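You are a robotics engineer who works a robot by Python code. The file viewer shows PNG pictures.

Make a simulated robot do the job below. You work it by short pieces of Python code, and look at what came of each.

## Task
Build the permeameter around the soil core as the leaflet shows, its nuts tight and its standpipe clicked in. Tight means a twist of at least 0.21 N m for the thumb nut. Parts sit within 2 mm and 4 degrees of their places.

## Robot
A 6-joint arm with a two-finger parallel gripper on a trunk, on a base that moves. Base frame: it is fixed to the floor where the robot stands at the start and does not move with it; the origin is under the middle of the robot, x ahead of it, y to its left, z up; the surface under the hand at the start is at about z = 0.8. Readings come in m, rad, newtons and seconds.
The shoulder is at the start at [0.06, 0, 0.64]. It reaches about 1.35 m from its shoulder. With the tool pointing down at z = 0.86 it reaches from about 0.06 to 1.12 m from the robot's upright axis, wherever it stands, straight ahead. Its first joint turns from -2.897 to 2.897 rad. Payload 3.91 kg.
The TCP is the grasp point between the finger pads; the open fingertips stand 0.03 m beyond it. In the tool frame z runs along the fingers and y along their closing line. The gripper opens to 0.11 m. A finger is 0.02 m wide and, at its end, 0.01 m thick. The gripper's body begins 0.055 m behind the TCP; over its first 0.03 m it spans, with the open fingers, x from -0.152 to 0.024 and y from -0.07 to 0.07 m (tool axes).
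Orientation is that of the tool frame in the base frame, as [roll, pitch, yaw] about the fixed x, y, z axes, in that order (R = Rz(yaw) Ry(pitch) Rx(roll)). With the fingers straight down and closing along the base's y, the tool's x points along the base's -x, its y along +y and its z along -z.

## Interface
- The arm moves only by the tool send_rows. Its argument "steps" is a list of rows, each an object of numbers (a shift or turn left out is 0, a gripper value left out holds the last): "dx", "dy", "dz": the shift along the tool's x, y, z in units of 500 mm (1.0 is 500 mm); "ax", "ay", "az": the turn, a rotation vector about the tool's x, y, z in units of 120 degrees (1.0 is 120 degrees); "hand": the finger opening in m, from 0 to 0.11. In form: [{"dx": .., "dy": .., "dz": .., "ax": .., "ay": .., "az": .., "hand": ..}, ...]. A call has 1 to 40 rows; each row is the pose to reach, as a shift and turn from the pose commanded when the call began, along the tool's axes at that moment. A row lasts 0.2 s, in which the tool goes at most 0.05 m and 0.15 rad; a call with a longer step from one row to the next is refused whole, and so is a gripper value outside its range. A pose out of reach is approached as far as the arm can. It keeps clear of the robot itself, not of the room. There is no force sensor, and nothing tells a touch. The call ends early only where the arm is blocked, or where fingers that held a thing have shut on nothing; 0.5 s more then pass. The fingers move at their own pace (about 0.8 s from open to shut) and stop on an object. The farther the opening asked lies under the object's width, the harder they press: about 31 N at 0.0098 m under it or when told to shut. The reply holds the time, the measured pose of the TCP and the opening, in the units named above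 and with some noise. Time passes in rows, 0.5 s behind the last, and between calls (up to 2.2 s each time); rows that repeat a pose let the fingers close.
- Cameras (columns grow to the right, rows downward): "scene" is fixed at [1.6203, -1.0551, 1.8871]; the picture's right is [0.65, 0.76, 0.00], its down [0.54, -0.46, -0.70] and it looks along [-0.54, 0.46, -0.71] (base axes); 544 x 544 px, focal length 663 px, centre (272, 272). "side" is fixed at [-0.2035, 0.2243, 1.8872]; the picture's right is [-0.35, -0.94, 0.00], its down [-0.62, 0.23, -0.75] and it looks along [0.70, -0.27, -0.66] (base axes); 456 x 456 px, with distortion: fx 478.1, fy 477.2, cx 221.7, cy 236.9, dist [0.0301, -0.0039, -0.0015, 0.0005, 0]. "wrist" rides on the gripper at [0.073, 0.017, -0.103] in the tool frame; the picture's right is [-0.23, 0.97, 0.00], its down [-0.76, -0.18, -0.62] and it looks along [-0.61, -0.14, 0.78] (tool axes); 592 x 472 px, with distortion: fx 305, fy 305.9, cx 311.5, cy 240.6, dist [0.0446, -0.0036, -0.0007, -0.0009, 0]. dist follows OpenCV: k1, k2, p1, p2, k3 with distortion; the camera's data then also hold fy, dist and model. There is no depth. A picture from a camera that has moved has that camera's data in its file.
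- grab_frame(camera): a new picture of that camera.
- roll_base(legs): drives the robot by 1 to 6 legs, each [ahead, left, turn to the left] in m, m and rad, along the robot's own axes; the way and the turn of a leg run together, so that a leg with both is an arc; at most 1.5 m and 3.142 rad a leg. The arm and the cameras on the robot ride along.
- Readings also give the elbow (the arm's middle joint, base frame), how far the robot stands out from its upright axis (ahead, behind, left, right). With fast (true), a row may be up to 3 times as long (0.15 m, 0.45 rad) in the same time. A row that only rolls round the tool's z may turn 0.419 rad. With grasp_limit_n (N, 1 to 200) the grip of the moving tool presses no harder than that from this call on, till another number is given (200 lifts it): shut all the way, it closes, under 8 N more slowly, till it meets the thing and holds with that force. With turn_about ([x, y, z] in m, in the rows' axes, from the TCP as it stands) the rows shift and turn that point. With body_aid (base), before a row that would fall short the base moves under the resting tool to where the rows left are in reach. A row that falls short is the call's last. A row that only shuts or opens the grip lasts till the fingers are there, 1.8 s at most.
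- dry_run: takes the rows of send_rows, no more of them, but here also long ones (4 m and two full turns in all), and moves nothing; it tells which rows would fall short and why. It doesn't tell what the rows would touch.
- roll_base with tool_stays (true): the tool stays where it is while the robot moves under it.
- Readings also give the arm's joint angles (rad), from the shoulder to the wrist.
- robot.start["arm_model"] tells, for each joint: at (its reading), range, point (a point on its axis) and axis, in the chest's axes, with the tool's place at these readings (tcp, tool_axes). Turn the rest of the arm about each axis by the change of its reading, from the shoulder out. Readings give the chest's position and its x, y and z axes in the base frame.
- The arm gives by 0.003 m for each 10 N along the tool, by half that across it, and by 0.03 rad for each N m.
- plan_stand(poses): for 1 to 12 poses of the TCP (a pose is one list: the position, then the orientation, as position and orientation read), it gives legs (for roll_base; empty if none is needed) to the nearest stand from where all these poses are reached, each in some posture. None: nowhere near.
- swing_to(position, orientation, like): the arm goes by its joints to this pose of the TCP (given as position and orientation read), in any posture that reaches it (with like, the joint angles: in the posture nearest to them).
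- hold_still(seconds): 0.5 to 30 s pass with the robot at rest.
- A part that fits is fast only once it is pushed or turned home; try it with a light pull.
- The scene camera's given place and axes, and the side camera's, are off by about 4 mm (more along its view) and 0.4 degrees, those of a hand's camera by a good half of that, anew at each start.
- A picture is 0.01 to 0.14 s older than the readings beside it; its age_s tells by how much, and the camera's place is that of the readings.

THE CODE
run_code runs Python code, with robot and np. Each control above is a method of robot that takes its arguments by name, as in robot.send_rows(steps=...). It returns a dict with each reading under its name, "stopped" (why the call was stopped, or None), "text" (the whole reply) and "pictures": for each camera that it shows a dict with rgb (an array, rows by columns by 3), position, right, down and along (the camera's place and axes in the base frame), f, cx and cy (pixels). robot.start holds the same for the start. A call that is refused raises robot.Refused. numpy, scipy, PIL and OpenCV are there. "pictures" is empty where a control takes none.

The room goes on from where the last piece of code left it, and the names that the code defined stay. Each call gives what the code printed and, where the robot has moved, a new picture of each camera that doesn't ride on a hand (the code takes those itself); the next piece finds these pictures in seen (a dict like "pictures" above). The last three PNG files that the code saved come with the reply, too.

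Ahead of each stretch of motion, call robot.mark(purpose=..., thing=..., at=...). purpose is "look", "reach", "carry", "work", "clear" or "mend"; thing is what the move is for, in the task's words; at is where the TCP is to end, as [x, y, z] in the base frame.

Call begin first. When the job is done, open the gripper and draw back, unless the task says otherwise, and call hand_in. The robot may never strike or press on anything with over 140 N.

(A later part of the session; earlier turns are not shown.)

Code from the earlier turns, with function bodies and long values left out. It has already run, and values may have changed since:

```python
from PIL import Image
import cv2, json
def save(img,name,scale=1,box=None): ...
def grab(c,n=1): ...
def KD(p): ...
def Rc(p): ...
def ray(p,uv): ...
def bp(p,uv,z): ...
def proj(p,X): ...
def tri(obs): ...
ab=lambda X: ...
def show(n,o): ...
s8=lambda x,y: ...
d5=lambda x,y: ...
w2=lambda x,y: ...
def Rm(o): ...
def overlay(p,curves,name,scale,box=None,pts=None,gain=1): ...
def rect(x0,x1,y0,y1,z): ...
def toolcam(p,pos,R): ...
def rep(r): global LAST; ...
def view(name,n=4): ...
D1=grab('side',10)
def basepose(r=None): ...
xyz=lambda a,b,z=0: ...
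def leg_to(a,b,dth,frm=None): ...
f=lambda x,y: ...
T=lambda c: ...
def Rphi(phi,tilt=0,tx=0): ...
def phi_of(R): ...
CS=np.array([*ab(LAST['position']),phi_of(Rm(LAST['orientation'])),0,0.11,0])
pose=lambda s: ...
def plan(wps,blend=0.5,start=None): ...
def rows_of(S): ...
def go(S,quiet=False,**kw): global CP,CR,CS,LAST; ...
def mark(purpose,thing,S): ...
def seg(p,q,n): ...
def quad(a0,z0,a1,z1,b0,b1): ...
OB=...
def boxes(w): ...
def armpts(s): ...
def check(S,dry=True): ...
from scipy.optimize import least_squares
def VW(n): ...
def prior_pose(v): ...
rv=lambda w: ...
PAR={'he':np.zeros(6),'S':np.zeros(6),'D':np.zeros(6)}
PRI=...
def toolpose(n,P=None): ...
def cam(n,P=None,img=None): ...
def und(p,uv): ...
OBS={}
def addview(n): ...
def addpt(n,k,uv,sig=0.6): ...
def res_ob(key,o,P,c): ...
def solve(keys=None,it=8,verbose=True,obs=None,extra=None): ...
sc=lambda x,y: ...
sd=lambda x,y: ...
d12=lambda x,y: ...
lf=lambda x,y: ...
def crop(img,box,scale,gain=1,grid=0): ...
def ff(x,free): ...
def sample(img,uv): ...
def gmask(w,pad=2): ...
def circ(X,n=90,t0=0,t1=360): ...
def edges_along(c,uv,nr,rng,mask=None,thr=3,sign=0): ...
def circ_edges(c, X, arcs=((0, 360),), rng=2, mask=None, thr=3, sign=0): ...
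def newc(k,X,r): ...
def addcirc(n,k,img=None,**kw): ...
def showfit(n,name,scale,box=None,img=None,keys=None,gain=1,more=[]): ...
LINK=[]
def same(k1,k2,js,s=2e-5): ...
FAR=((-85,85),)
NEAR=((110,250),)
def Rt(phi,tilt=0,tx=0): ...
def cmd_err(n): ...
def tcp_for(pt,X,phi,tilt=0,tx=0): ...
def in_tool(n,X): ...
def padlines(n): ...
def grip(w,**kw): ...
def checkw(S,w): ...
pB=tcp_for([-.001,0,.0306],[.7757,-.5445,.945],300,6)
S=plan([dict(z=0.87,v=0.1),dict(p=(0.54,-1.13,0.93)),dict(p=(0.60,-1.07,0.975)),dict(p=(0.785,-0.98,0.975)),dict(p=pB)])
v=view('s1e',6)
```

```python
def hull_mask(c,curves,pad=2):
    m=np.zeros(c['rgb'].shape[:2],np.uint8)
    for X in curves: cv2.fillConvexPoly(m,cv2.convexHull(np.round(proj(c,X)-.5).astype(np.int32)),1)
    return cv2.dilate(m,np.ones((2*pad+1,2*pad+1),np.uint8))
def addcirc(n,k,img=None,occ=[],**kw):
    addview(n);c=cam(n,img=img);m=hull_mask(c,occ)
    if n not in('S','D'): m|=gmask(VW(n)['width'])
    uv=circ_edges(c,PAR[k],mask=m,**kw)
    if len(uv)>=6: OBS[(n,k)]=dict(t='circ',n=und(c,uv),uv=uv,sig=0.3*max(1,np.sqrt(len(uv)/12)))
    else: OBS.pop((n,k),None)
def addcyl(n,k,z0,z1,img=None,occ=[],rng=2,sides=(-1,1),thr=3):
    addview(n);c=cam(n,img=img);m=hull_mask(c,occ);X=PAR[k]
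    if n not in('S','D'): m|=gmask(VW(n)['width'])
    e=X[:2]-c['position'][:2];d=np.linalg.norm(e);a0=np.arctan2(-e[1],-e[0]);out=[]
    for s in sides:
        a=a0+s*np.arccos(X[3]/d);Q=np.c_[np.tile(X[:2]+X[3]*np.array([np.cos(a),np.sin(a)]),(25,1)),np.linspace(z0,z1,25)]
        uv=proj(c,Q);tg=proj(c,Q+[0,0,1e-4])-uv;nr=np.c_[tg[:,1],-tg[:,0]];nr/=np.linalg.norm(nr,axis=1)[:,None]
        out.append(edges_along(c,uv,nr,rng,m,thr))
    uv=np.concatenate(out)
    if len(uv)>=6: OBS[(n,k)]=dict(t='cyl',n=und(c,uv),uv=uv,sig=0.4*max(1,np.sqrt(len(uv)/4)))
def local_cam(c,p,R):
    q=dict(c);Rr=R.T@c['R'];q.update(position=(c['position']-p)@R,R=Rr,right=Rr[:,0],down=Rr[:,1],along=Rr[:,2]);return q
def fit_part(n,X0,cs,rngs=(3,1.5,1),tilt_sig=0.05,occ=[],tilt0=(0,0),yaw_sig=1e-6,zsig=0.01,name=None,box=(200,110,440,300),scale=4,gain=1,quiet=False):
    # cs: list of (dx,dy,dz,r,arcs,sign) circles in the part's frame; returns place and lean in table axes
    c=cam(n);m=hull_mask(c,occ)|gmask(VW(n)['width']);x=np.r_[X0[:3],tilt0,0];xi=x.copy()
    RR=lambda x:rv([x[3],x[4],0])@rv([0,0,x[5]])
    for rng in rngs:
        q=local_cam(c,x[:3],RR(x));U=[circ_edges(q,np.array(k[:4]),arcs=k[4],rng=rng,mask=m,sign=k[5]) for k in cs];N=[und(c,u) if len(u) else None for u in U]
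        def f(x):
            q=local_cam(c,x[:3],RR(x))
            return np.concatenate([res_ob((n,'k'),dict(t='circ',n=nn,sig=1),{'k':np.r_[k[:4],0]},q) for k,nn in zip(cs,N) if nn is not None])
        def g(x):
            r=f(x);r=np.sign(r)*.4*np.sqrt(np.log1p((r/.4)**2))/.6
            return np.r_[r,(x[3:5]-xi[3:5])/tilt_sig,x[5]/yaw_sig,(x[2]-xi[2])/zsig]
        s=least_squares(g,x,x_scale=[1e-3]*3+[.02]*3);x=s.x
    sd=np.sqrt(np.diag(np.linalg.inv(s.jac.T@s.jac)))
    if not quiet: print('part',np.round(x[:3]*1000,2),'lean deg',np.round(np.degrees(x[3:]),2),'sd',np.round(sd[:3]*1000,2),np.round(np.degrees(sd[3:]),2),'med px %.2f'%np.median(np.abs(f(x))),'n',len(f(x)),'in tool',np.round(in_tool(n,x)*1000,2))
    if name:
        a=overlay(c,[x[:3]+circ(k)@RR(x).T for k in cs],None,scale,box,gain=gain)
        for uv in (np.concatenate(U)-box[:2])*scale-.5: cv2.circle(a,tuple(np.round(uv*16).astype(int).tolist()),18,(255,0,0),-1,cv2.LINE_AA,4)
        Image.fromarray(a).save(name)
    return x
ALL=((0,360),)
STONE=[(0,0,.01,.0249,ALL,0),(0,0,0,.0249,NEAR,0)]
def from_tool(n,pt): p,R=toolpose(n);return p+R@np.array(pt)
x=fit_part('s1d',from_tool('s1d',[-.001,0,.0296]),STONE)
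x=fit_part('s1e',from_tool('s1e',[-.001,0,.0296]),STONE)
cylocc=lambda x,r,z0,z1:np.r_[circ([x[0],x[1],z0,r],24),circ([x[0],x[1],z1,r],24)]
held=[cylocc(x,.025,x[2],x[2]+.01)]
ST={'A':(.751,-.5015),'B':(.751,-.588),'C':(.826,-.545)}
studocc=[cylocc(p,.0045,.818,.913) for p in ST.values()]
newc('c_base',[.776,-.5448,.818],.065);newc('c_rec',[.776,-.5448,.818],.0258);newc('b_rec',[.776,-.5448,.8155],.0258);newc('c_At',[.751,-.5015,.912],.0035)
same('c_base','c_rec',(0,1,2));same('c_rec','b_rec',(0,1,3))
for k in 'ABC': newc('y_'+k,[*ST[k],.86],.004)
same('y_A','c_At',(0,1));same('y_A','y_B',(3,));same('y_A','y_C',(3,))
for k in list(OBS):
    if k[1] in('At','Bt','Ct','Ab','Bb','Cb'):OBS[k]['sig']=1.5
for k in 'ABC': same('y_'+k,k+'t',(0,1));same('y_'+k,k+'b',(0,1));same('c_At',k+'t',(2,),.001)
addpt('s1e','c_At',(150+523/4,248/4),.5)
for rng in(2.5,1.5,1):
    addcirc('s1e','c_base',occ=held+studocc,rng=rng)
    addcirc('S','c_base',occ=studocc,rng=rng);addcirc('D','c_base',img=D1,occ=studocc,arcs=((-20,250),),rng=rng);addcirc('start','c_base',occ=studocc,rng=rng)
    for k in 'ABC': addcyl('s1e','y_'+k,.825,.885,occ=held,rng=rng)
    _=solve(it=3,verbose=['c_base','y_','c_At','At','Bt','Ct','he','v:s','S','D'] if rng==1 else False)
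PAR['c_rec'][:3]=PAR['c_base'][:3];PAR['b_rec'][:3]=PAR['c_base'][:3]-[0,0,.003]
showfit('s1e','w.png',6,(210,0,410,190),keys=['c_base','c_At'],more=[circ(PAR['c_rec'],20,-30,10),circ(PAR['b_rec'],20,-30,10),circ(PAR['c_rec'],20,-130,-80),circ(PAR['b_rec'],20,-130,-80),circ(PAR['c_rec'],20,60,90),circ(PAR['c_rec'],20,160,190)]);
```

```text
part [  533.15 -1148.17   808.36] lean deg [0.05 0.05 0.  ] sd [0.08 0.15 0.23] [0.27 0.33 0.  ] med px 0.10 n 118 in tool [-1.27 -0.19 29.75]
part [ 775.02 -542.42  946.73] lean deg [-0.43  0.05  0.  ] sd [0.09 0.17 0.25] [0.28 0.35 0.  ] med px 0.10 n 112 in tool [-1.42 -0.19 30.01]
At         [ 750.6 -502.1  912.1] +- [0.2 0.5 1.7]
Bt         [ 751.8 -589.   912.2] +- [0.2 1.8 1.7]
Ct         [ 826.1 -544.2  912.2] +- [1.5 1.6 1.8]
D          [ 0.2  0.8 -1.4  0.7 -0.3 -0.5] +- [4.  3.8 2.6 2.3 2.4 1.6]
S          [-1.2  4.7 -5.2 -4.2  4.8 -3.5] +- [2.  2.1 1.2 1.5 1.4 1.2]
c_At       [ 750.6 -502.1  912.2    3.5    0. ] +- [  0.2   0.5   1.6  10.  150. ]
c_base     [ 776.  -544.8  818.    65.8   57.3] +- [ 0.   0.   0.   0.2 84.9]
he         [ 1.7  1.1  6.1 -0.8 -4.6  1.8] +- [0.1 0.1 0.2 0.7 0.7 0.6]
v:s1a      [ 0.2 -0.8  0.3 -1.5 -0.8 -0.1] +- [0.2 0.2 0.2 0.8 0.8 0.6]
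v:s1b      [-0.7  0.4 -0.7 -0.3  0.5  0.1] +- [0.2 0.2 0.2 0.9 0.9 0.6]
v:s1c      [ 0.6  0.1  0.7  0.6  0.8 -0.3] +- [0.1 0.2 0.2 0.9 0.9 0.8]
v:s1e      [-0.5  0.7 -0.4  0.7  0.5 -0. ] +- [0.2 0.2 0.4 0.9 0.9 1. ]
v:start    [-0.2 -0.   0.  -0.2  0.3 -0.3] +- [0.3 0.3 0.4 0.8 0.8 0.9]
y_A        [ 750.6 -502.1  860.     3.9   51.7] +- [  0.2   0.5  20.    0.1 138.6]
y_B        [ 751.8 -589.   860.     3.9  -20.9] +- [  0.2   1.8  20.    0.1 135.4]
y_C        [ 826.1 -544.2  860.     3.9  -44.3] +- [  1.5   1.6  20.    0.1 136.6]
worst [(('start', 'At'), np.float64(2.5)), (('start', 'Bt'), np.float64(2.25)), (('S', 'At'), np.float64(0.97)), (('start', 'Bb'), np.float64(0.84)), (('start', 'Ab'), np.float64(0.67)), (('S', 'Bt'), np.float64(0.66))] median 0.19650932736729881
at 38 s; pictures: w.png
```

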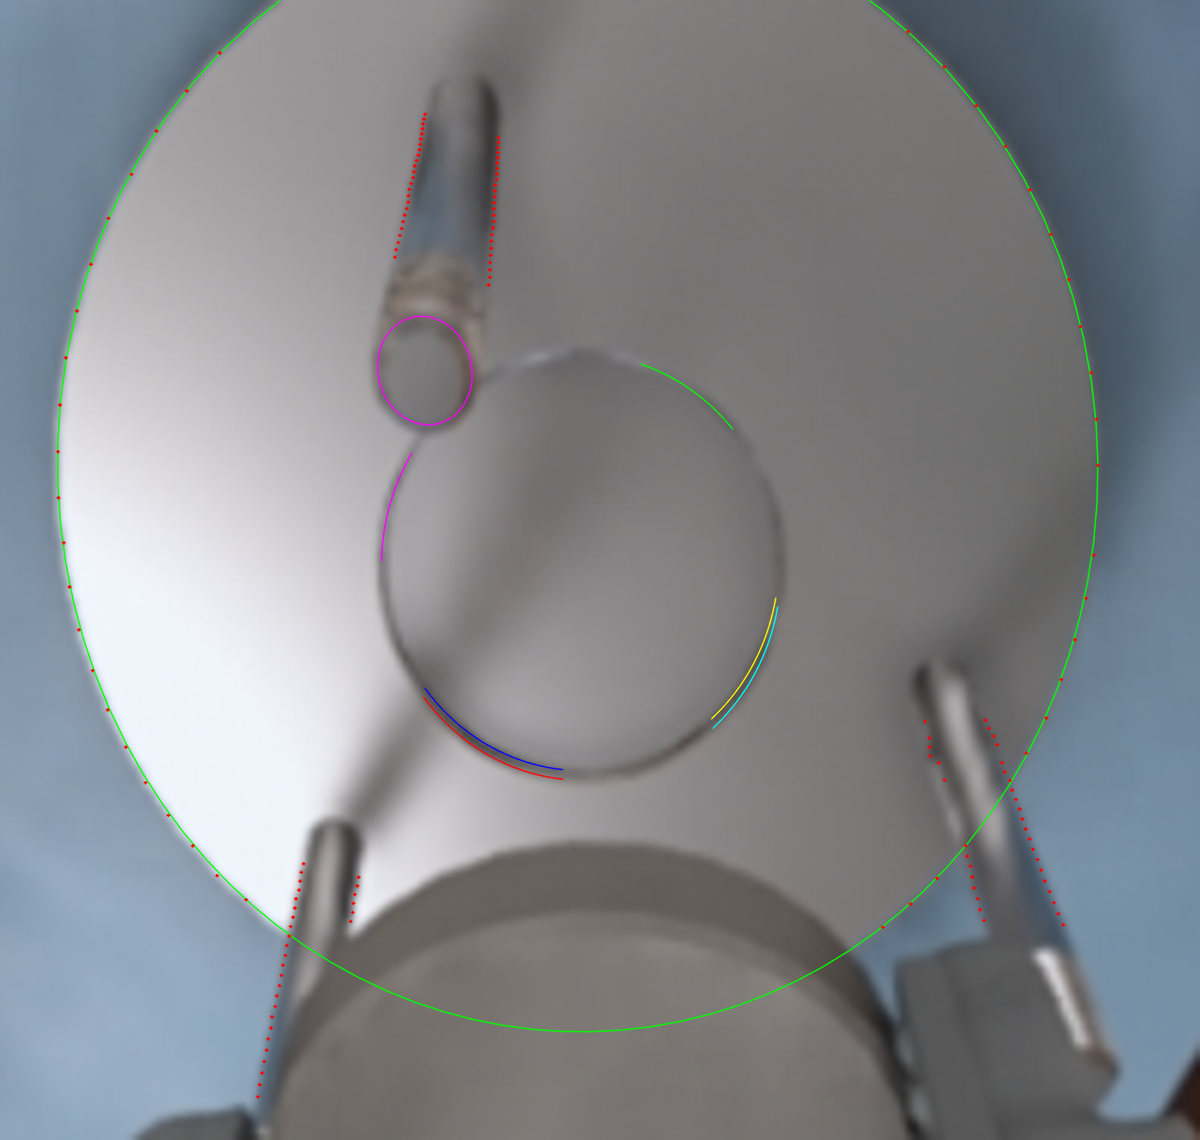

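```python
_solve=solve
def solve(keys=None,**kw):
    global LINK
    seen_={k[1] for k in OBS};L=LINK;LINK=[l for l in L if l[0] in seen_ and l[2] in seen_]
    try: return _solve(keys,**kw)
    finally: LINK=L
for rng in(1.5,1):
    addcirc('s1e','c_base',occ=held+studocc,rng=rng)
    addcirc('S','c_base',occ=studocc,rng=rng);addcirc('D','c_base',img=D1,occ=studocc,arcs=((-20,250),),rng=rng);addcirc('start','c_base',occ=studocc,rng=rng)
    _=solve(it=3,verbose=['c_base','y_','c_At','At','Bt','Ct','he','v:s','S','D'] if rng==1 else False)
print(cmd_err('s1e'))
x=fit_part('s1e',from_tool('s1e',[-.001,0,.0296]),STONE)
OB['studs']=(np.concatenate([seg([*PAR['y_'+k][:2],.82],[*PAR['y_'+k][:2],.909],45) for k in 'ABC']),0.004)
tgt=np.r_[PAR['c_base'][:2],0.865];d=tgt-x[:3];print(d)
S=plan([dict(p=CS[:3]+d*[1,1,.4],v=0.12),dict(p=CS[:3]+d,v=0.1)]);checkw(S,.05)
S2_=S.copy();S2_[:,2]-=0.05;S2_[:,5]=.06;check(S2_,dry=False)
```

```text
At         [ 751.  -502.8  911.9] +- [0.4 0.6 1.7]
Bt         [ 752.3 -589.8  912. ] +- [0.4 1.8 1.7]
Ct         [ 826.7 -544.9  912. ] +- [1.6 1.7 1.9]
D          [ 0.6  0.5 -0.6  0.6 -0.6  0.8] +- [4.  3.9 2.8 2.3 2.4 1.8]
S          [-0.6  3.  -6.2 -5.4  4.5 -2.3] +- [2.2 2.5 1.5 1.9 1.5 1.5]
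c_At       [ 751.  -502.8  912.     3.5    0. ] +- [  0.4   0.6   1.7  10.  150. ]
c_base     [ 776.6 -545.8  817.9   66.    18.6] +- [ 0.4  0.5  0.7  0.3 99.5]
he         [ 1.7  1.   6.  -1.5 -4.6  2. ] +- [0.1 0.2 0.2 0.9 0.8 0.8]
v:s1a      [ 0.2 -0.6  0.4 -1.2 -0.9 -0. ] +- [0.3 0.3 0.2 0.8 0.8 0.6]
v:s1b      [-0.9  0.5 -0.7 -0.1  0.6  0.2] +- [0.2 0.2 0.2 0.9 0.9 0.6]
v:s1c      [ 0.5  0.2  0.5  0.6  1.  -0.3] +- [0.2 0.2 0.3 0.9 0.9 0.8]
v:s1e      [-0.1  0.1 -0.1  0.1  0.1 -0. ] +- [0.3 0.3 0.4 1.  0.9 1. ]
v:start    [-0.1 -0.2  0.1 -0.6  0.  -0.4] +- [0.4 0.4 0.4 0.9 0.9 0.9]
y_A        [ 751.  -502.8  860.     3.9   51.5] +- [  0.4   0.6  20.    0.1 138.6]
y_B        [ 752.3 -589.8  860.     3.9  -20.4] +- [  0.4   1.8  20.    0.1 135.4]
y_C        [ 826.7 -544.9  860.     3.9  -44.7] +- [  1.6   1.7  20.    0.1 136.6]
worst [(('start', 'At'), np.float64(2.44)), (('start', 'Bt'), np.float64(2.15)), (('S', 'At'), np.float64(1.0)), (('start', 'Bb'), np.float64(0.81)), (('S', 'Bt'), np.float64(0.72)), (('D', 'nut3'), np.float64(0.66))] median 0.1901114222332873
(array([-0.7516,  2.5829,  0.9582]), array([ 1.8416,  0.4225, -3.7035]))
part [ 774.9  -542.2   946.66] lean deg [-0.45  0.07  0.  ] sd [0.09 0.17 0.25] [0.28 0.35 0.  ] med px 0.10 n 112 in tool [-1.35 -0.18 29.92]
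[ 0.0017 -0.0036 -0.0817]
7 rows {'L2': (0.074, 'body', 0), 'L1': (0.035, 'cam', 6), 'pipe': (0.469, 'cop', 6), 'studs': (0.01, 'fing+', 6), 'tall': (0.313, 'cop', 6)} maxL 0.740 j6 [-147. -146.] every row is in reach
7 rows {'L2': (0.073, 'wrist', 2), 'L1': (0.013, 'cam', 3), 'pipe': (0.469, 'cop', 3), 'studs': (0.004, 'body', 3), 'tall': (0.301, 'cop', 3)} maxL 0.705 j6 [-147. -146.]
at 38 s; pictures: scene, side
```

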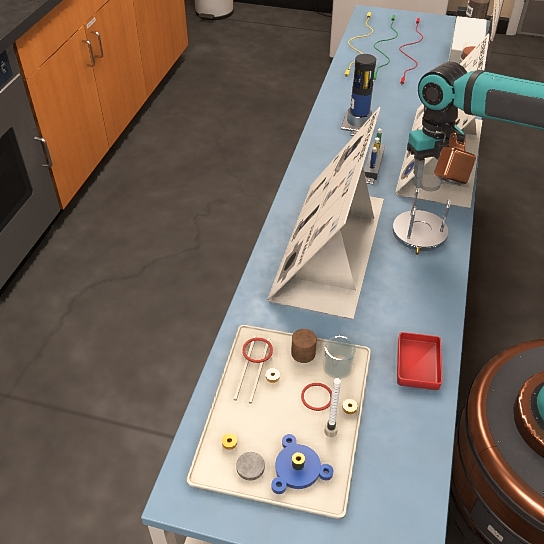

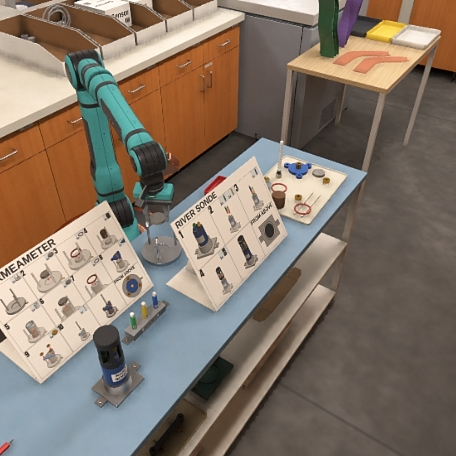

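```python
cS,cD=cam('S'),cam('D')
s35=lambda x,y:np.array([250+x/3.5,y/3.5]); d4=lambda x,y:np.array([60+x/4,120+y/4])
L1t=tri([(cS,s35(793,407)),(cD,d4(184,321))])[0];L1b=tri([(cS,s35(508,676)),(cD,d4(375,662)),(cam('start'),(340.5,176.5))])[0]
L2t=tri([(cS,s35(332,783)),(cD,d4(776,145)),(cam('drive4'),(671/2.5,431/2.5))])[0];L2u=tri([(cS,s35(455,375)),(cam('start'),(284,292)),(cD,d12(538,220))])[0]
print(L1t,L1b,L2t,L2u)
OB['L1']=(quad(L1b[0],L1b[2],L1t[0],L1t[2],min(L1t[1],L1b[1]),0),.002)
OB['L2']=(np.concatenate([quad(.474,.806,L2t[0],L2t[2],L2t[1],L2u[1]),seg([.652,-.79,.81],[.615,-.79,1.04],30),seg([.652,-.51,.81],[.615,-.51,1.04],30)]),0.002)
tgt=np.r_[PAR['c_base'][:2],0.853];d=tgt-x[:3]+[0,.0008,0]
S=plan([dict(p=CS[:3]+d*[1,1,.35],v=0.12),dict(p=CS[:3]+d,v=0.1)]);checkw(S,.05);go(S)
v=view('s1f',6);addview('s1f');v['S']=grab('scene',4);v['D']=grab('side',4)
def basefit(n,held,rngs=(2.5,1.5,1),verbose=['c_base','y_','he'],zs=(.825,.885)):
    studocc=[cylocc(PAR['y_'+k],.0045,.818,.913) for k in 'ABC']
    for rng in rngs:
        addcirc(n,'c_base',occ=held+studocc,rng=rng,arcs=((-125,125),))
        for k in 'ABC': addcyl(n,'y_'+k,*zs,occ=[] if k=='A' else held,rng=rng)
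        _=solve(it=2,verbose=verbose+['v:'+n] if rng==rngs[-1] else False)
    print('cmd err',cmd_err(n))
x=fit_part('s1f',from_tool('s1f',[-.00135,-.0002,.0299]),STONE)
basefit('s1f',[cylocc(x,.025,x[2],x[2]+.01)])
x=fit_part('s1f',from_tool('s1f',[-.00135,-.0002,.0299]),STONE)
PAR['c_rec'][:3]=PAR['c_base'][:3]
showfit('s1f','w.png',4,(150,20,480,310),keys=['c_base','c_At'],more=[circ(PAR['c_rec'],20,60,90),circ(PAR['c_rec'],20,160,190)]);
```

```text
[ 0.8505 -0.4212  1.0657] [ 0.7001 -0.414   0.8072] [ 0.6247 -0.8605  1.0654] [ 0.6336 -0.4409  1.067 ]
7 rows {'L2': (0.079, 'wrist', 6), 'L1': (0.03, 'cam', 6), 'pipe': (0.47, 'cop', 6), 'studs': (0.01, 'fing+', 3), 'tall': (0.31, 'cop', 6)} maxL 0.740 j6 [-147. -147.] every row is in reach
t 40.1 cmd [  0.7753  -0.5437   0.8817 300.       6.       0.    ] err mm [0.5 0.4 1. ] mrad [ 1.8  0.3 -2.8] w 0.0483 [0.6, -0.115, 0.0, 2.04, 0.059, 1.3, -2.576]
part [ 777.35 -546.86  852.65] lean deg [-0.44  0.18  0.  ] sd [0.13 0.21 0.31] [0.31 0.42 0.  ] med px 0.11 n 96 in tool [-1.38 -0.14 29.99]
c_base     [ 776.7 -545.9  817.8   66.    22.1] +- [ 0.3  0.4  0.6  0.2 98.8]
he         [ 1.7  1.   6.  -1.6 -4.6  2.1] +- [0.1 0.1 0.2 0.9 0.7 0.8]
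v:s1f      [-0.1  0.1  0.   0.1 -0.3  0.1] +- [0.3 0.3 0.3 1.  0.9 1. ]
y_A        [ 751.2 -502.9  860.     3.9   51.3] +- [  0.3   0.6  20.    0.1 138. ]
y_B        [ 752.4 -590.   860.     3.9  -27.3] +- [  0.3   1.8  20.    0.1 133.9]
y_C        [ 826.8 -545.1  860.     3.9  -51.2] +- [  1.6   1.7  20.    0.1 134.7]
worst [(('start', 'At'), np.float64(2.42)), (('start', 'Bt'), np.float64(2.14)), (('S', 'At'), np.float64(1.03)), (('start', 'Bb'), np.float64(0.81)), (('S', 'Bt'), np.float64(0.76)), (('D', 'nut3'), np.float64(0.66))] median 0.1905569798912124
cmd err (array([-0.1662,  0.8438,  0.7211]), array([ 2.1723,  0.8037, -4.0281]))
part [ 777.25 -546.73  852.7 ] lean deg [-0.46  0.15  0.  ] sd [0.13 0.21 0.31] [0.31 0.42 0.  ] med px 0.10 n 96 in tool [-1.38 -0.15 29.98]
at 40 s; pictures: scene, side, w.png
```

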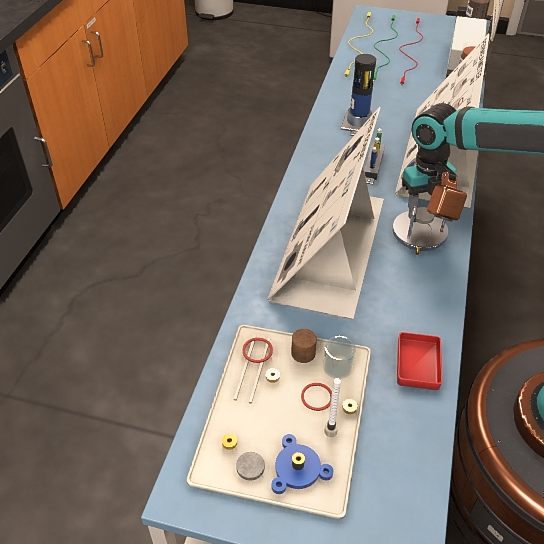

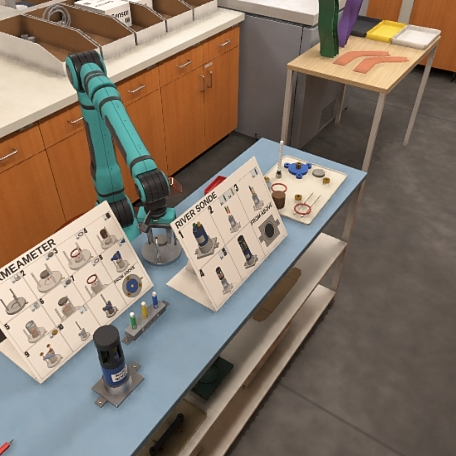

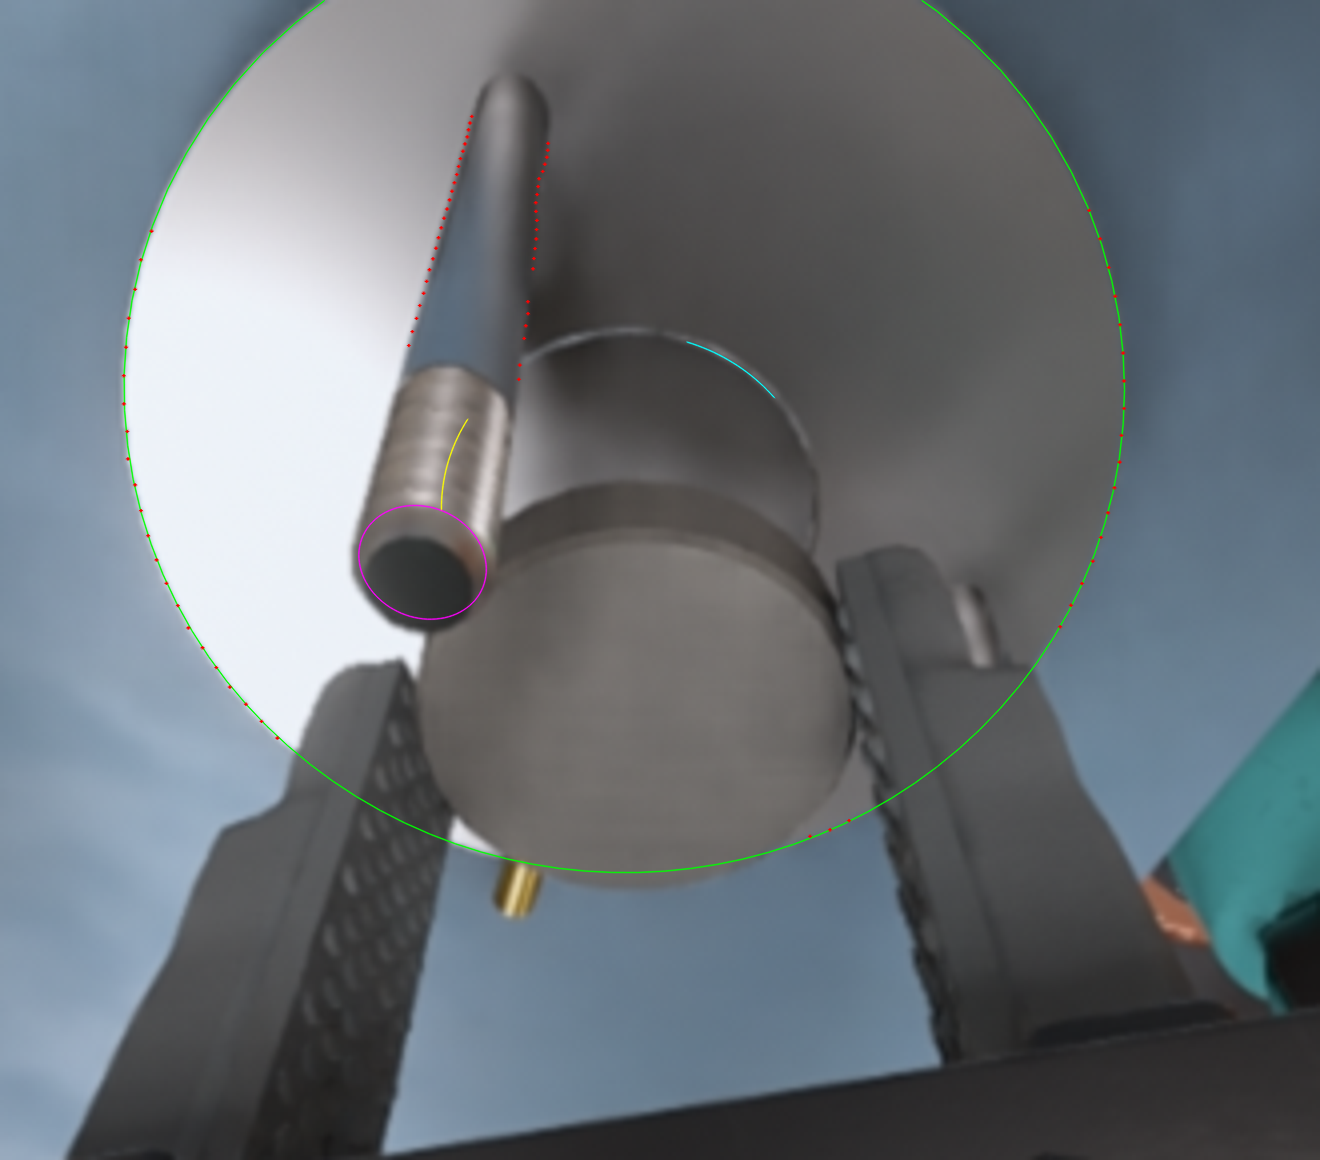

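```python
addpt('s1f','c_At',(150+421/4,20+584/4),.5);OBS.pop(('s1e','c_At'));PAR['c_At'][3]=.0028;PRI['c_At'][0][3]=.0028
for k in[('start','At'),('start','Bt')]:OBS.pop(k)
_=solve(it=3,verbose=False)
for rng in(1.5,1):
    addcirc('s1f','c_At',rng=rng,sign=1);addcirc('s1e','c_At',rng=rng,arcs=((-40,40),),sign=1);_=solve(it=2,verbose=['c_At','c_base','y_','v:s1f'] if rng==1 else False)
x=fit_part('s1f',from_tool('s1f',[-.00135,-.0002,.0299]),STONE)
d=np.r_[PAR['c_base'][:2],PAR['c_base'][2]+.003]-x[:3];print(d)
S=plan([dict(p=CS[:3]+d*[1,1,.35],v=0.06),dict(p=CS[:3]+d,v=0.04)]);checkw(S,.05);go(S)
v=view('s1g',6);addview('s1g');v['S']=grab('scene',4);v['D']=grab('side',4)
Aocc=[cylocc(PAR['y_A'],.0045,.818,.914)]
x=fit_part('s1g',from_tool('s1g',[-.00135,-.0002,.0299]),STONE,occ=Aocc)
basefit('s1g',[cylocc(x,.025,x[2],x[2]+.01)])
x=fit_part('s1g',from_tool('s1g',[-.00135,-.0002,.0299]),STONE,occ=Aocc)
PAR['c_rec'][:3]=PAR['c_base'][:3]
showfit('s1g','w.png',4,(150,60,480,350),keys=['c_base','c_At'],more=[circ(PAR['c_rec'],20,60,90),circ(PAR['c_rec'],20,160,190)]);
save(v['S']['rgb'],'c.png',7,(360,110,500,270))
```

```text
c_At       [ 751.2 -503.2  913.6    3.    -2.2] +- [  0.3   0.9   1.5   0.1 149.2]
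c_base     [ 776.7 -545.9  817.8   66.    23.4] +- [ 0.3  0.4  0.6  0.2 98.8]
v:s1f      [-0.1  0.2  0.  -0.  -0.4  0.1] +- [0.3 0.3 0.3 1.  0.8 1. ]
y_A        [ 751.2 -503.2  860.     4.    55.1] +- [  0.3   0.9  20.    0.1 139. ]
y_B        [ 752.4 -590.   860.     4.   -35.1] +- [  0.3   2.   20.    0.1 135.4]
y_C        [ 826.9 -545.2  860.     4.   -58.2] +- [  1.6   1.7  20.    0.1 136.3]
worst [(('leaflet', 'At'), np.float64(0.91)), (('S', 'Ct'), np.float64(0.85)), (('start', 'Bb'), np.float64(0.83)), (('S', 'At'), np.float64(0.7)), (('D', 'nut3'), np.float64(0.66)), (('leaflet', 'Bt'), np.float64(0.64))] median 0.19070920811107345
part [ 777.27 -546.71  852.67] lean deg [-0.46  0.12  0.  ] sd [0.13 0.21 0.31] [0.31 0.42 0.  ] med px 0.10 n 96 in tool [-1.38 -0.14 29.98]
[-0.0005  0.0008 -0.0318]
7 rows {'L2': (0.077, 'wrist', 3), 'L1': (0.015, 'cam', 6), 'pipe': (0.47, 'cop', 2), 'studs': (0.006, 'body', 6), 'tall': (0.304, 'cop', 6)} maxL 0.676 j6 [-147. -147.] every row is in reach
t 41.7 cmd [  0.7748  -0.5429   0.8498 300.       6.       0.    ] err mm [0.5 1.3 2.5] mrad [ 1.8  0.3 -2.8] w 0.0483 [0.602, -0.096, 0.0, 2.079, 0.061, 1.243, -2.58]
part [ 775.93 -545.17  823.16] lean deg [-0.18 -0.05  0.  ] sd [0.17 0.26 0.39] [0.36 0.49 0.  ] med px 0.09 n 75 in tool [-1.08 -0.04 29.5 ]
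c_base     [ 776.7 -545.9  818.1   65.9   34.8] +- [ 0.3  0.4  0.5  0.2 97.4]
he         [ 1.7  0.9  6.  -1.9 -4.5  2.2] +- [0.1 0.1 0.2 0.8 0.7 0.8]
v:s1g      [-0.1  0.1 -0.2  0.1 -0.1  0. ] +- [0.2 0.2 0.3 1.  0.8 1. ]
y_A        [ 751.2 -503.2  860.     4.    53.2] +- [  0.2   0.9  20.    0.1 136.8]
y_B        [ 752.4 -590.   860.     4.   -36.3] +- [  0.3   2.   20.    0.1 135. ]
y_C        [ 826.9 -545.2  860.     4.   -59.1] +- [  1.6   1.7  20.    0.1 135.8]
worst [(('leaflet', 'At'), np.float64(0.96)), (('S', 'Ct'), np.float64(0.84)), (('start', 'Bb'), np.float64(0.82)), (('S', 'At'), np.float64(0.7)), (('leaflet', 'Bt'), np.float64(0.68)), (('D', 'nut3'), np.float64(0.66))] median 0.19113885305322928
cmd err (array([-0.9313,  1.3309,  2.3268]), array([ 1.3785,  1.2862, -2.9633]))
part [ 775.85 -545.1   822.93] lean deg [-0.18 -0.04  0.  ] sd [0.17 0.26 0.39] [0.36 0.49 0.  ] med px 0.09 n 75 in tool [-1.07 -0.04 29.48]
at 42 s; pictures: scene, side, w.png, c.png
```

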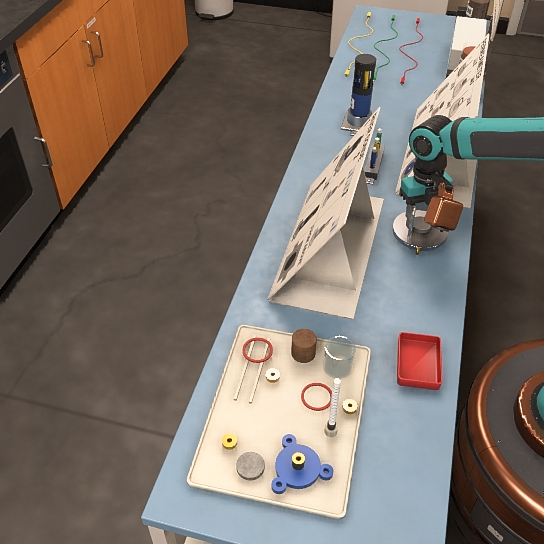

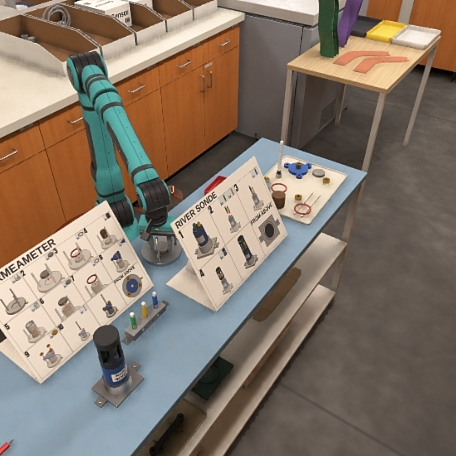

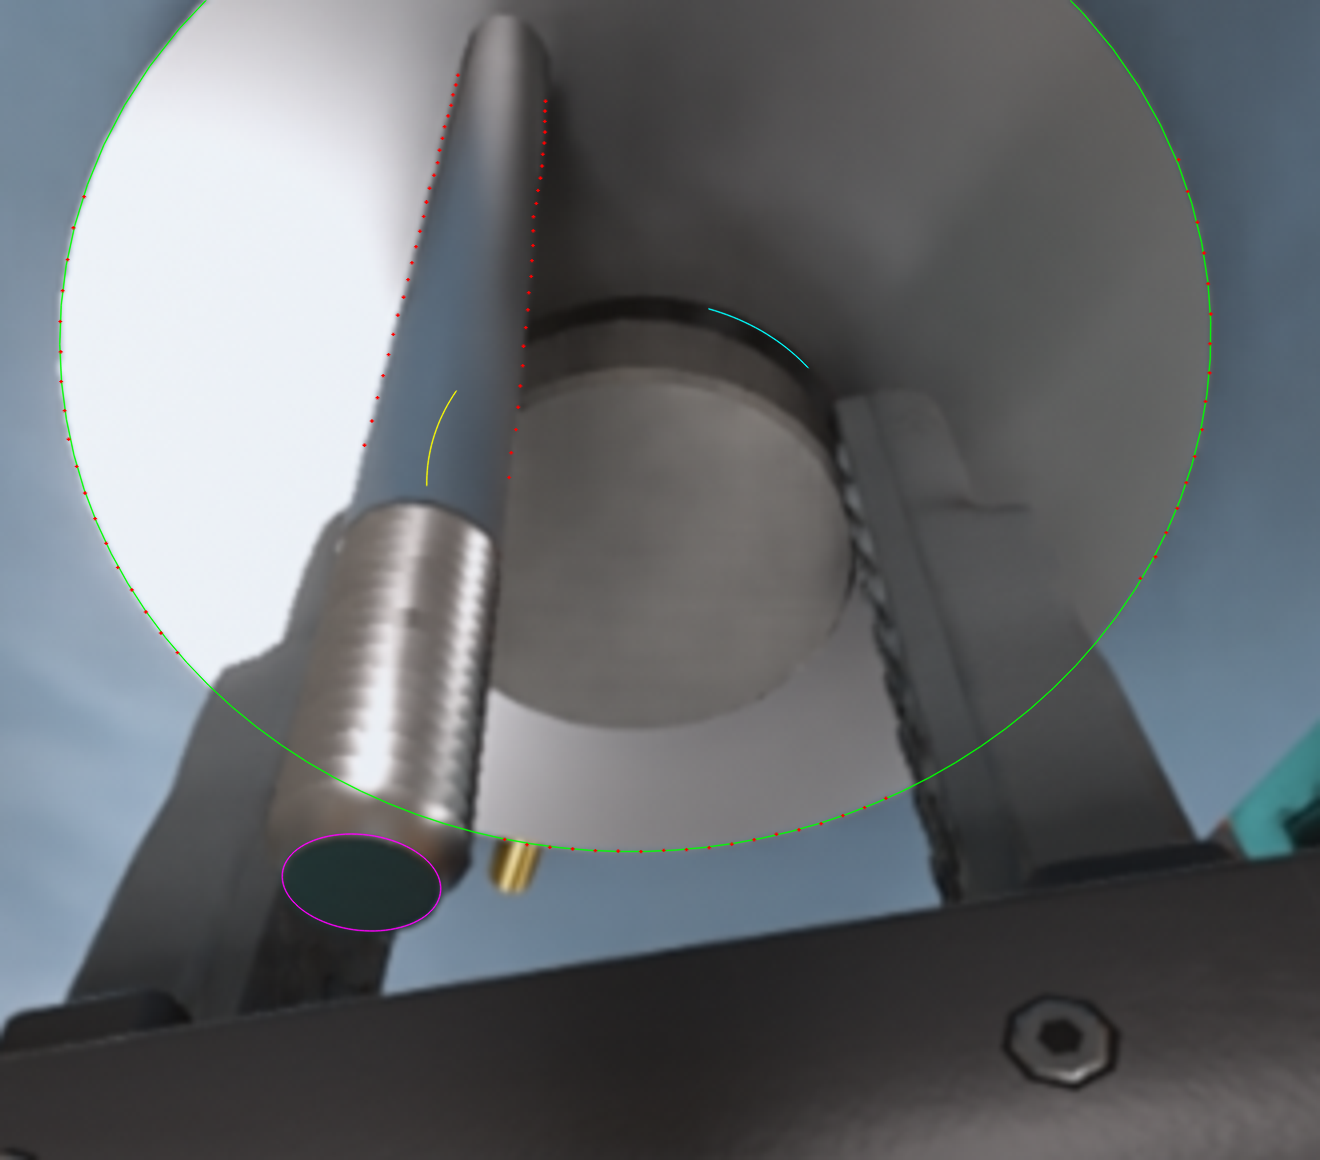

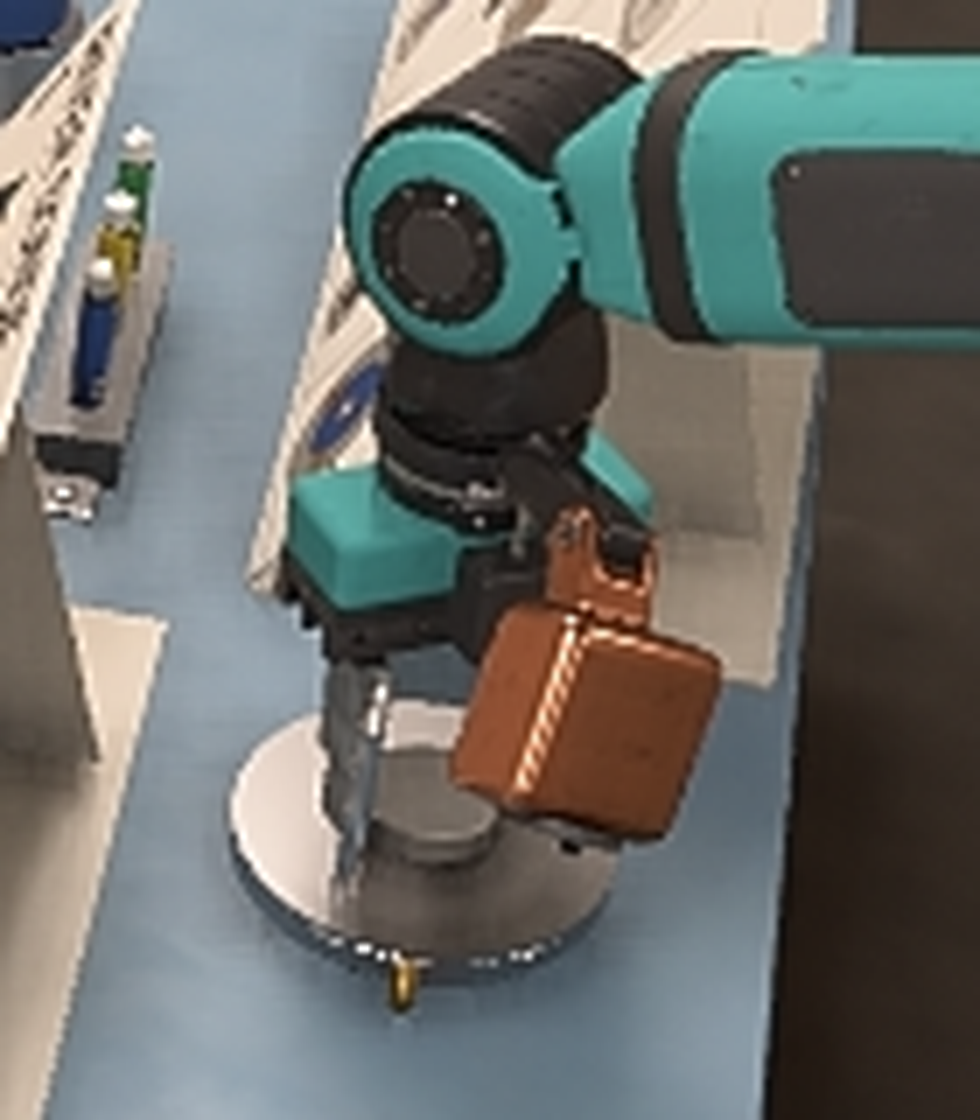

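```python
addcirc('s1g','c_At',rng=1.5,sign=1);_=solve(it=2,verbose=['c_At','c_base'])
S=plan([dict(p=CS[:3]+[.0006,-.0006,-.002],v=0.02),dict(z=CS[2]-.006,v=0.012)],blend=0.3);go(S)
v=view('s1h',6);addview('s1h')
xs=from_tool('s1h',[-.00135,-.0002,.0299])
basefit('s1h',[cylocc(xs,.025,xs[2],xs[2]+.01)],verbose=['c_base'])
print(from_tool('s1h',[-.00135,-.0002,.0299]))
x=fit_part('s1h',from_tool('s1h',[-.00135,-.0002,.0299]),STONE,occ=Aocc)
save(np.clip(v['img']['rgb']*1.6,0,255),'w.png',6,(220,100,420,270))
```

```text
c_At       [ 751.2 -503.1  914.     3.   -10.5] +- [  0.2   0.5   0.5   0.  147.5]
c_base     [ 776.8 -545.9  818.1   65.9   35.5] +- [ 0.3  0.4  0.5  0.2 97.3]
worst [(('leaflet', 'At'), np.float64(1.0)), (('S', 'Ct'), np.float64(0.89)), (('start', 'Bb'), np.float64(0.83)), (('leaflet', 'Bt'), np.float64(0.75)), (('D', 'nut3'), np.float64(0.66)), (('start', 'Ab'), np.float64(0.63))] median 0.19097119826736358
t 42.7 cmd [  0.7754  -0.5435   0.8438 300.       6.       0.    ] err mm [0.  1.7 3.9] mrad [ 1.8  0.3 -2.8] w 0.0483 [0.602, -0.094, 0.0, 2.087, 0.061, 1.232, -2.58]
c_base     [ 776.7 -545.9  818.2   65.9   43.4] +- [ 0.2  0.3  0.5  0.2 96.4]
v:s1h      [-0.   0.1 -0.2  0.  -0.1  0. ] +- [0.2 0.2 0.2 1.  0.8 0.9]
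worst [(('leaflet', 'At'), np.float64(1.03)), (('S', 'Ct'), np.float64(0.89)), (('start', 'Bb'), np.float64(0.82)), (('leaflet', 'Bt'), np.float64(0.77)), (('D', 'nut3'), np.float64(0.67)), (('S', 'At'), np.float64(0.63))] median 0.19140451090236615
cmd err (array([-0.8807,  1.4481,  3.3507]), array([ 1.9846,  1.3286, -2.3988]))
[ 0.7765 -0.5459  0.8176]
part [ 776.89 -546.57  816.68] lean deg [-1.21  0.01 -0.  ] sd [0.16 0.25 0.37] [0.36 0.52 0.  ] med px 0.11 n 80 in tool [-2.   -0.2  30.86]
at 43 s; pictures: scene, side, w.png
```

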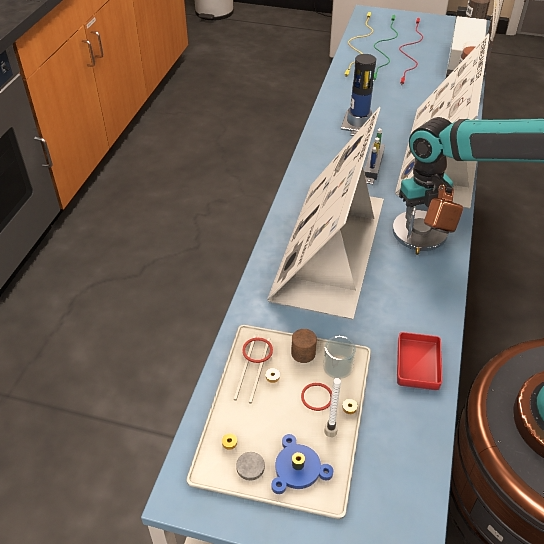

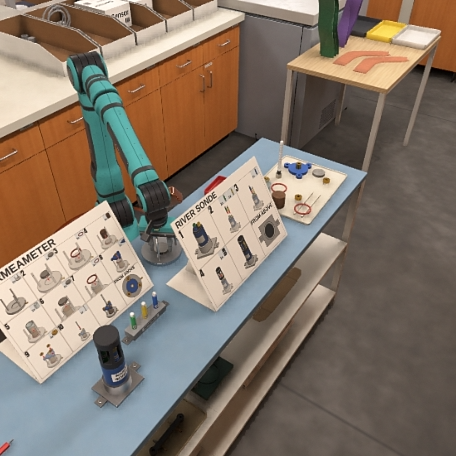

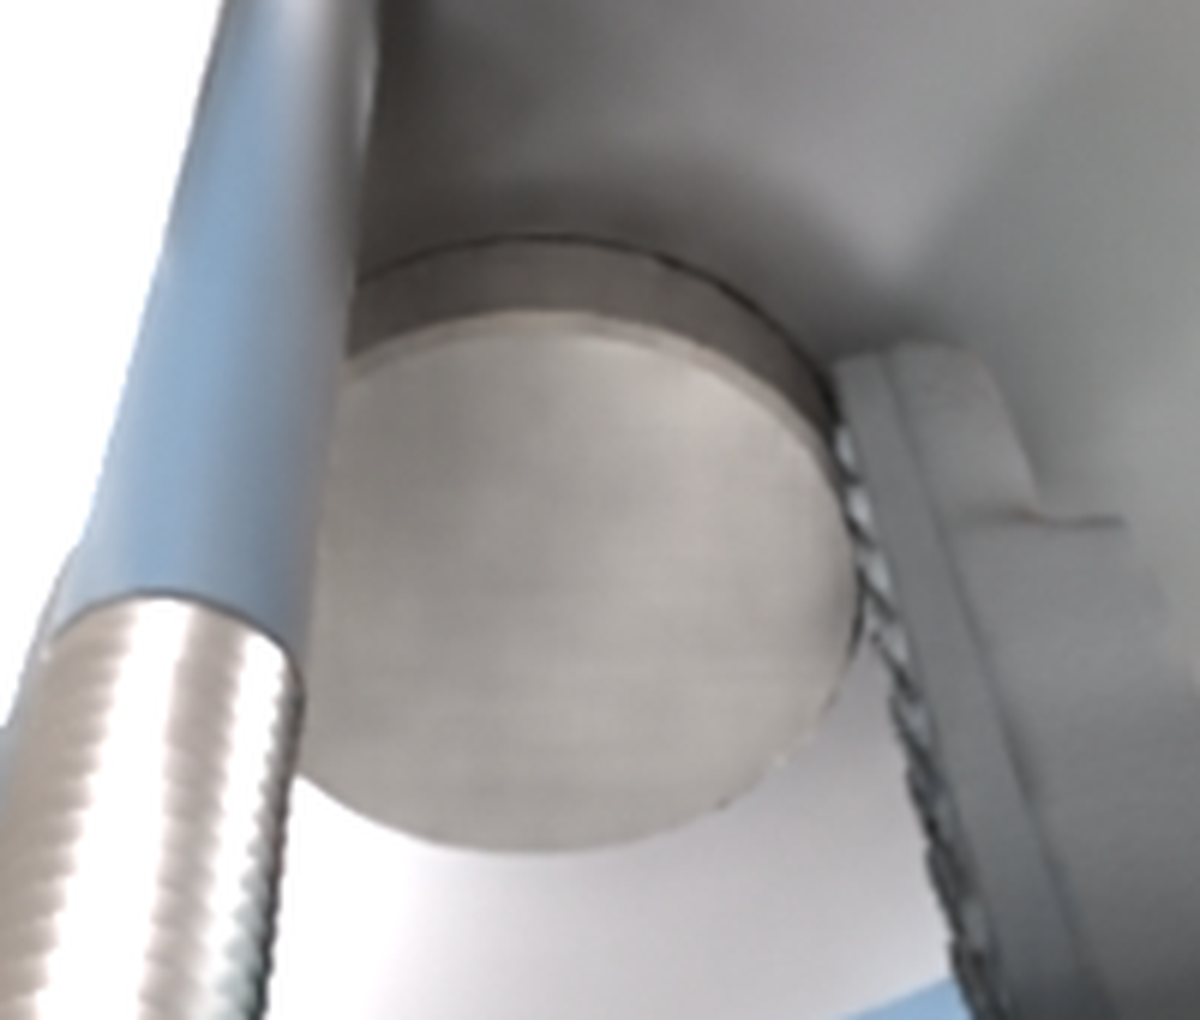

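```python
S=plan([dict(z=CS[2]-.0022,v=0.012)],blend=0.2);go(S)
v=view('s1i',6);addview('s1i')
xs=from_tool('s1i',[-.00135,-.0002,.0299])
basefit('s1i',[cylocc(xs,.025,xs[2],xs[2]+.01)],verbose=['c_base'])
print(from_tool('s1i',[-.00135,-.0002,.0299]))
x=fit_part('s1i',from_tool('s1i',[-.00135,-.0002,.0299]),STONE[:1],occ=Aocc)
save(np.clip(v['img']['rgb']*1.6,0,255),'w.png',6,(220,100,420,270))
```

```text
t 43.4 cmd [  0.7754  -0.5435   0.8416 300.       6.       0.    ] err mm [-0.3  1.5  6. ] mrad [ 5.3  2.3 -1.8] w 0.0483 [0.6, -0.094, 0.0, 2.087, 0.059, 1.23, -2.578]
c_base     [ 776.8 -545.9  818.3   65.9   49.3] +- [ 0.2  0.3  0.5  0.2 95.9]
v:s1i      [-0.2  0.1 -0.3 -0.   0.1 -0. ] +- [0.2 0.2 0.2 1.  0.8 0.9]
worst [(('leaflet', 'At'), np.float64(1.03)), (('S', 'Ct'), np.float64(0.88)), (('start', 'Bb'), np.float64(0.81)), (('leaflet', 'Bt'), np.float64(0.77)), (('D', 'nut3'), np.float64(0.67)), (('S', 'At'), np.float64(0.63))] median 0.19163058749285017
cmd err (array([-1.1875,  1.1005,  5.587 ]), array([ 5.3276,  2.2777, -3.4586]))
[ 0.7762 -0.5462  0.8176]
part [ 776.03 -545.33  818.59] lean deg [ 0.51 -0.03 -0.  ] sd [0.42 0.91 1.19] [0.92 0.51 0.  ] med px 0.11 n 40 in tool [-0.64  0.08 28.83]
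at 43 s; pictures: scene, side, w.png
```

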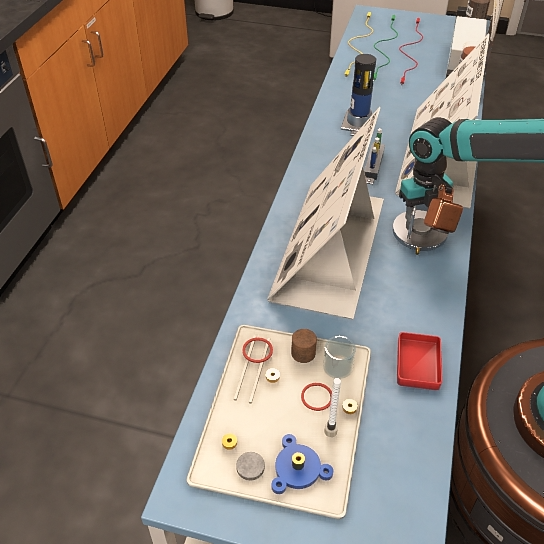

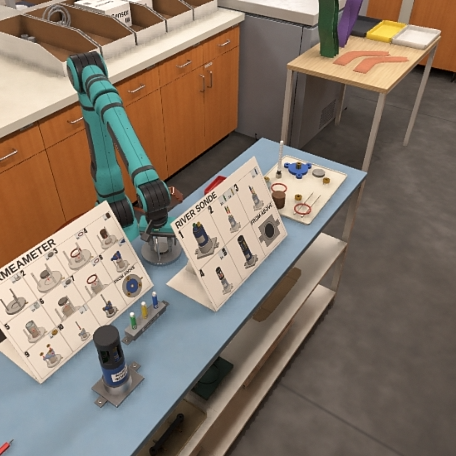

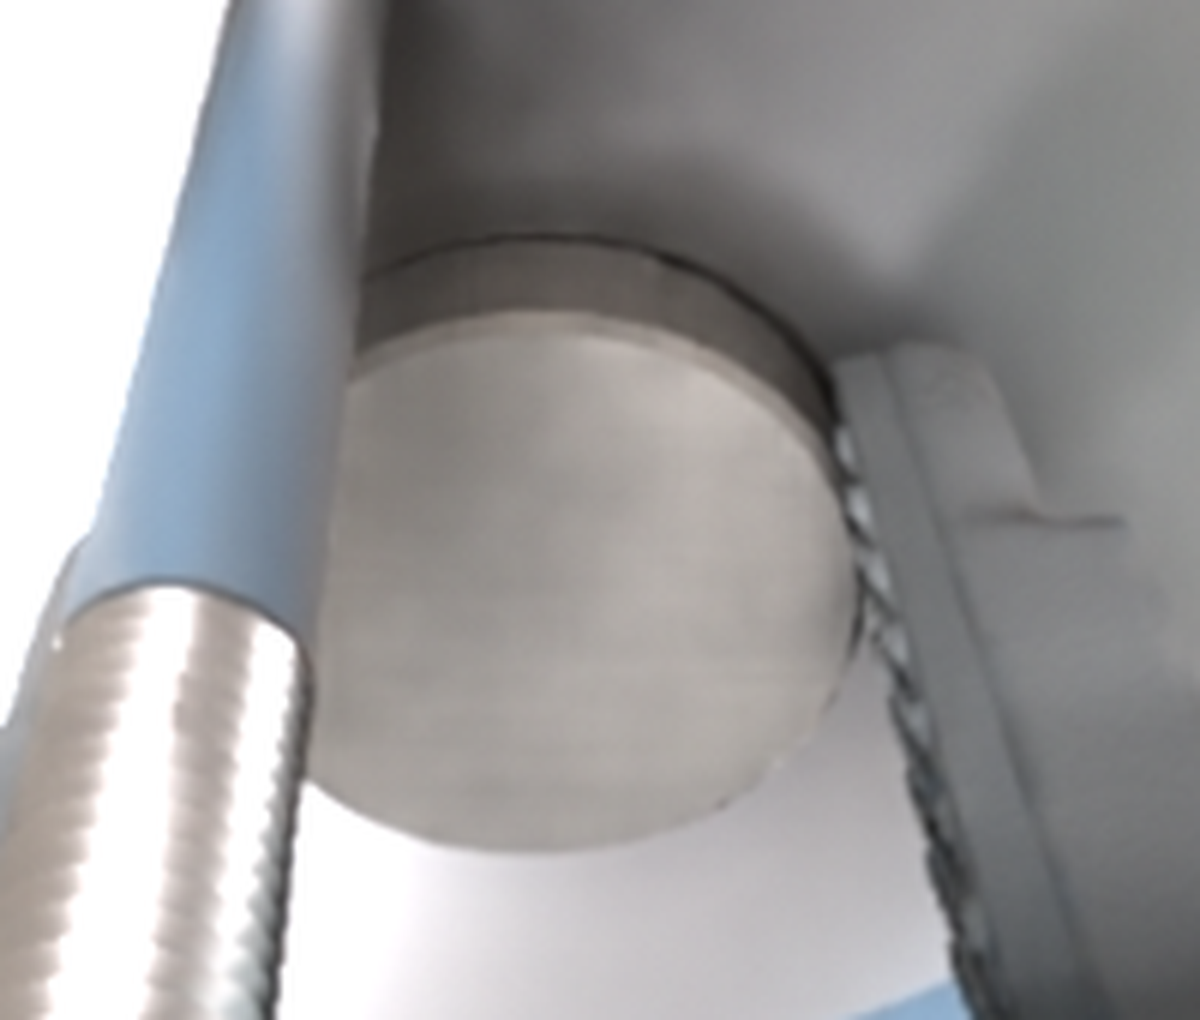

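```python
S=np.array([CS.copy() for i in range(3)]);S[:,2]+=.003;S[1:,5]=.058
S=np.r_[S,plan([dict(z=CS[2]+.03,v=0.06)],blend=0.3,start=S[-1])]
mark('clear','lower porous stone',S);go(S)
v=view('s1j',6);addview('s1j')
xs=np.r_[PAR['c_base'][:2],.8165]
basefit('s1j',[cylocc(xs,.025,xs[2],xs[2]+.01)],verbose=['c_base'])
x=fit_part('s1j',xs,STONE[:1],occ=Aocc,name='w.png',box=(220,60,420,230),scale=6,gain=1.6)
x=fit_part('s1j',xs,STONE[:1],occ=Aocc,tilt_sig=.001)
x=fit_part('s1i',xs,STONE[:1],occ=Aocc,tilt_sig=.001)
```

```text
t 45.3 cmd [  0.7754  -0.5435   0.8716 300.       6.       0.058 ] err mm [ 1.4 -0.5 -0.3] mrad [ 0.1 -0.7 -1.8] w 0.0582 [0.602, -0.11, 0.0, 2.054, 0.061, 1.283, -2.578]
c_base     [ 776.9 -546.   818.3   65.9   51.9] +- [ 0.2  0.3  0.5  0.2 95.7]
v:s1j      [-0.4  0.3  0.1  0.1  0.1  0. ] +- [0.2 0.2 0.2 1.  0.8 1. ]
worst [(('leaflet', 'At'), np.float64(1.03)), (('S', 'Ct'), np.float64(0.88)), (('start', 'Bb'), np.float64(0.81)), (('leaflet', 'Bt'), np.float64(0.77)), (('D', 'nut3'), np.float64(0.67)), (('S', 'At'), np.float64(0.64))] median 0.19181645138228465
cmd err (array([0.7854, 0.6054, 0.4086]), array([-0.0797, -0.3036, -2.3564]))
part [ 776.07 -547.21  814.5 ] lean deg [-1.57  1.23 -0.  ] sd [0.35 0.72 1.08] [0.95 0.66 0.  ] med px 0.18 n 55 in tool [ 2.32 -2.29 57.61]
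part [ 776.02 -545.97  816.41] lean deg [-0.  0.  0.] sd [0.14 0.18 0.34] [0.06 0.06 0.  ] med px 0.08 n 48 in tool [ 3.21 -1.71 55.59]
part [ 776.27 -545.85  817.97] lean deg [ 0. -0.  0.] sd [0.16 0.19 0.29] [0.06 0.06 0.  ] med px 0.11 n 39 in tool [-1.06 -0.01 29.47]
at 45 s; pictures: scene, side, w.png
```

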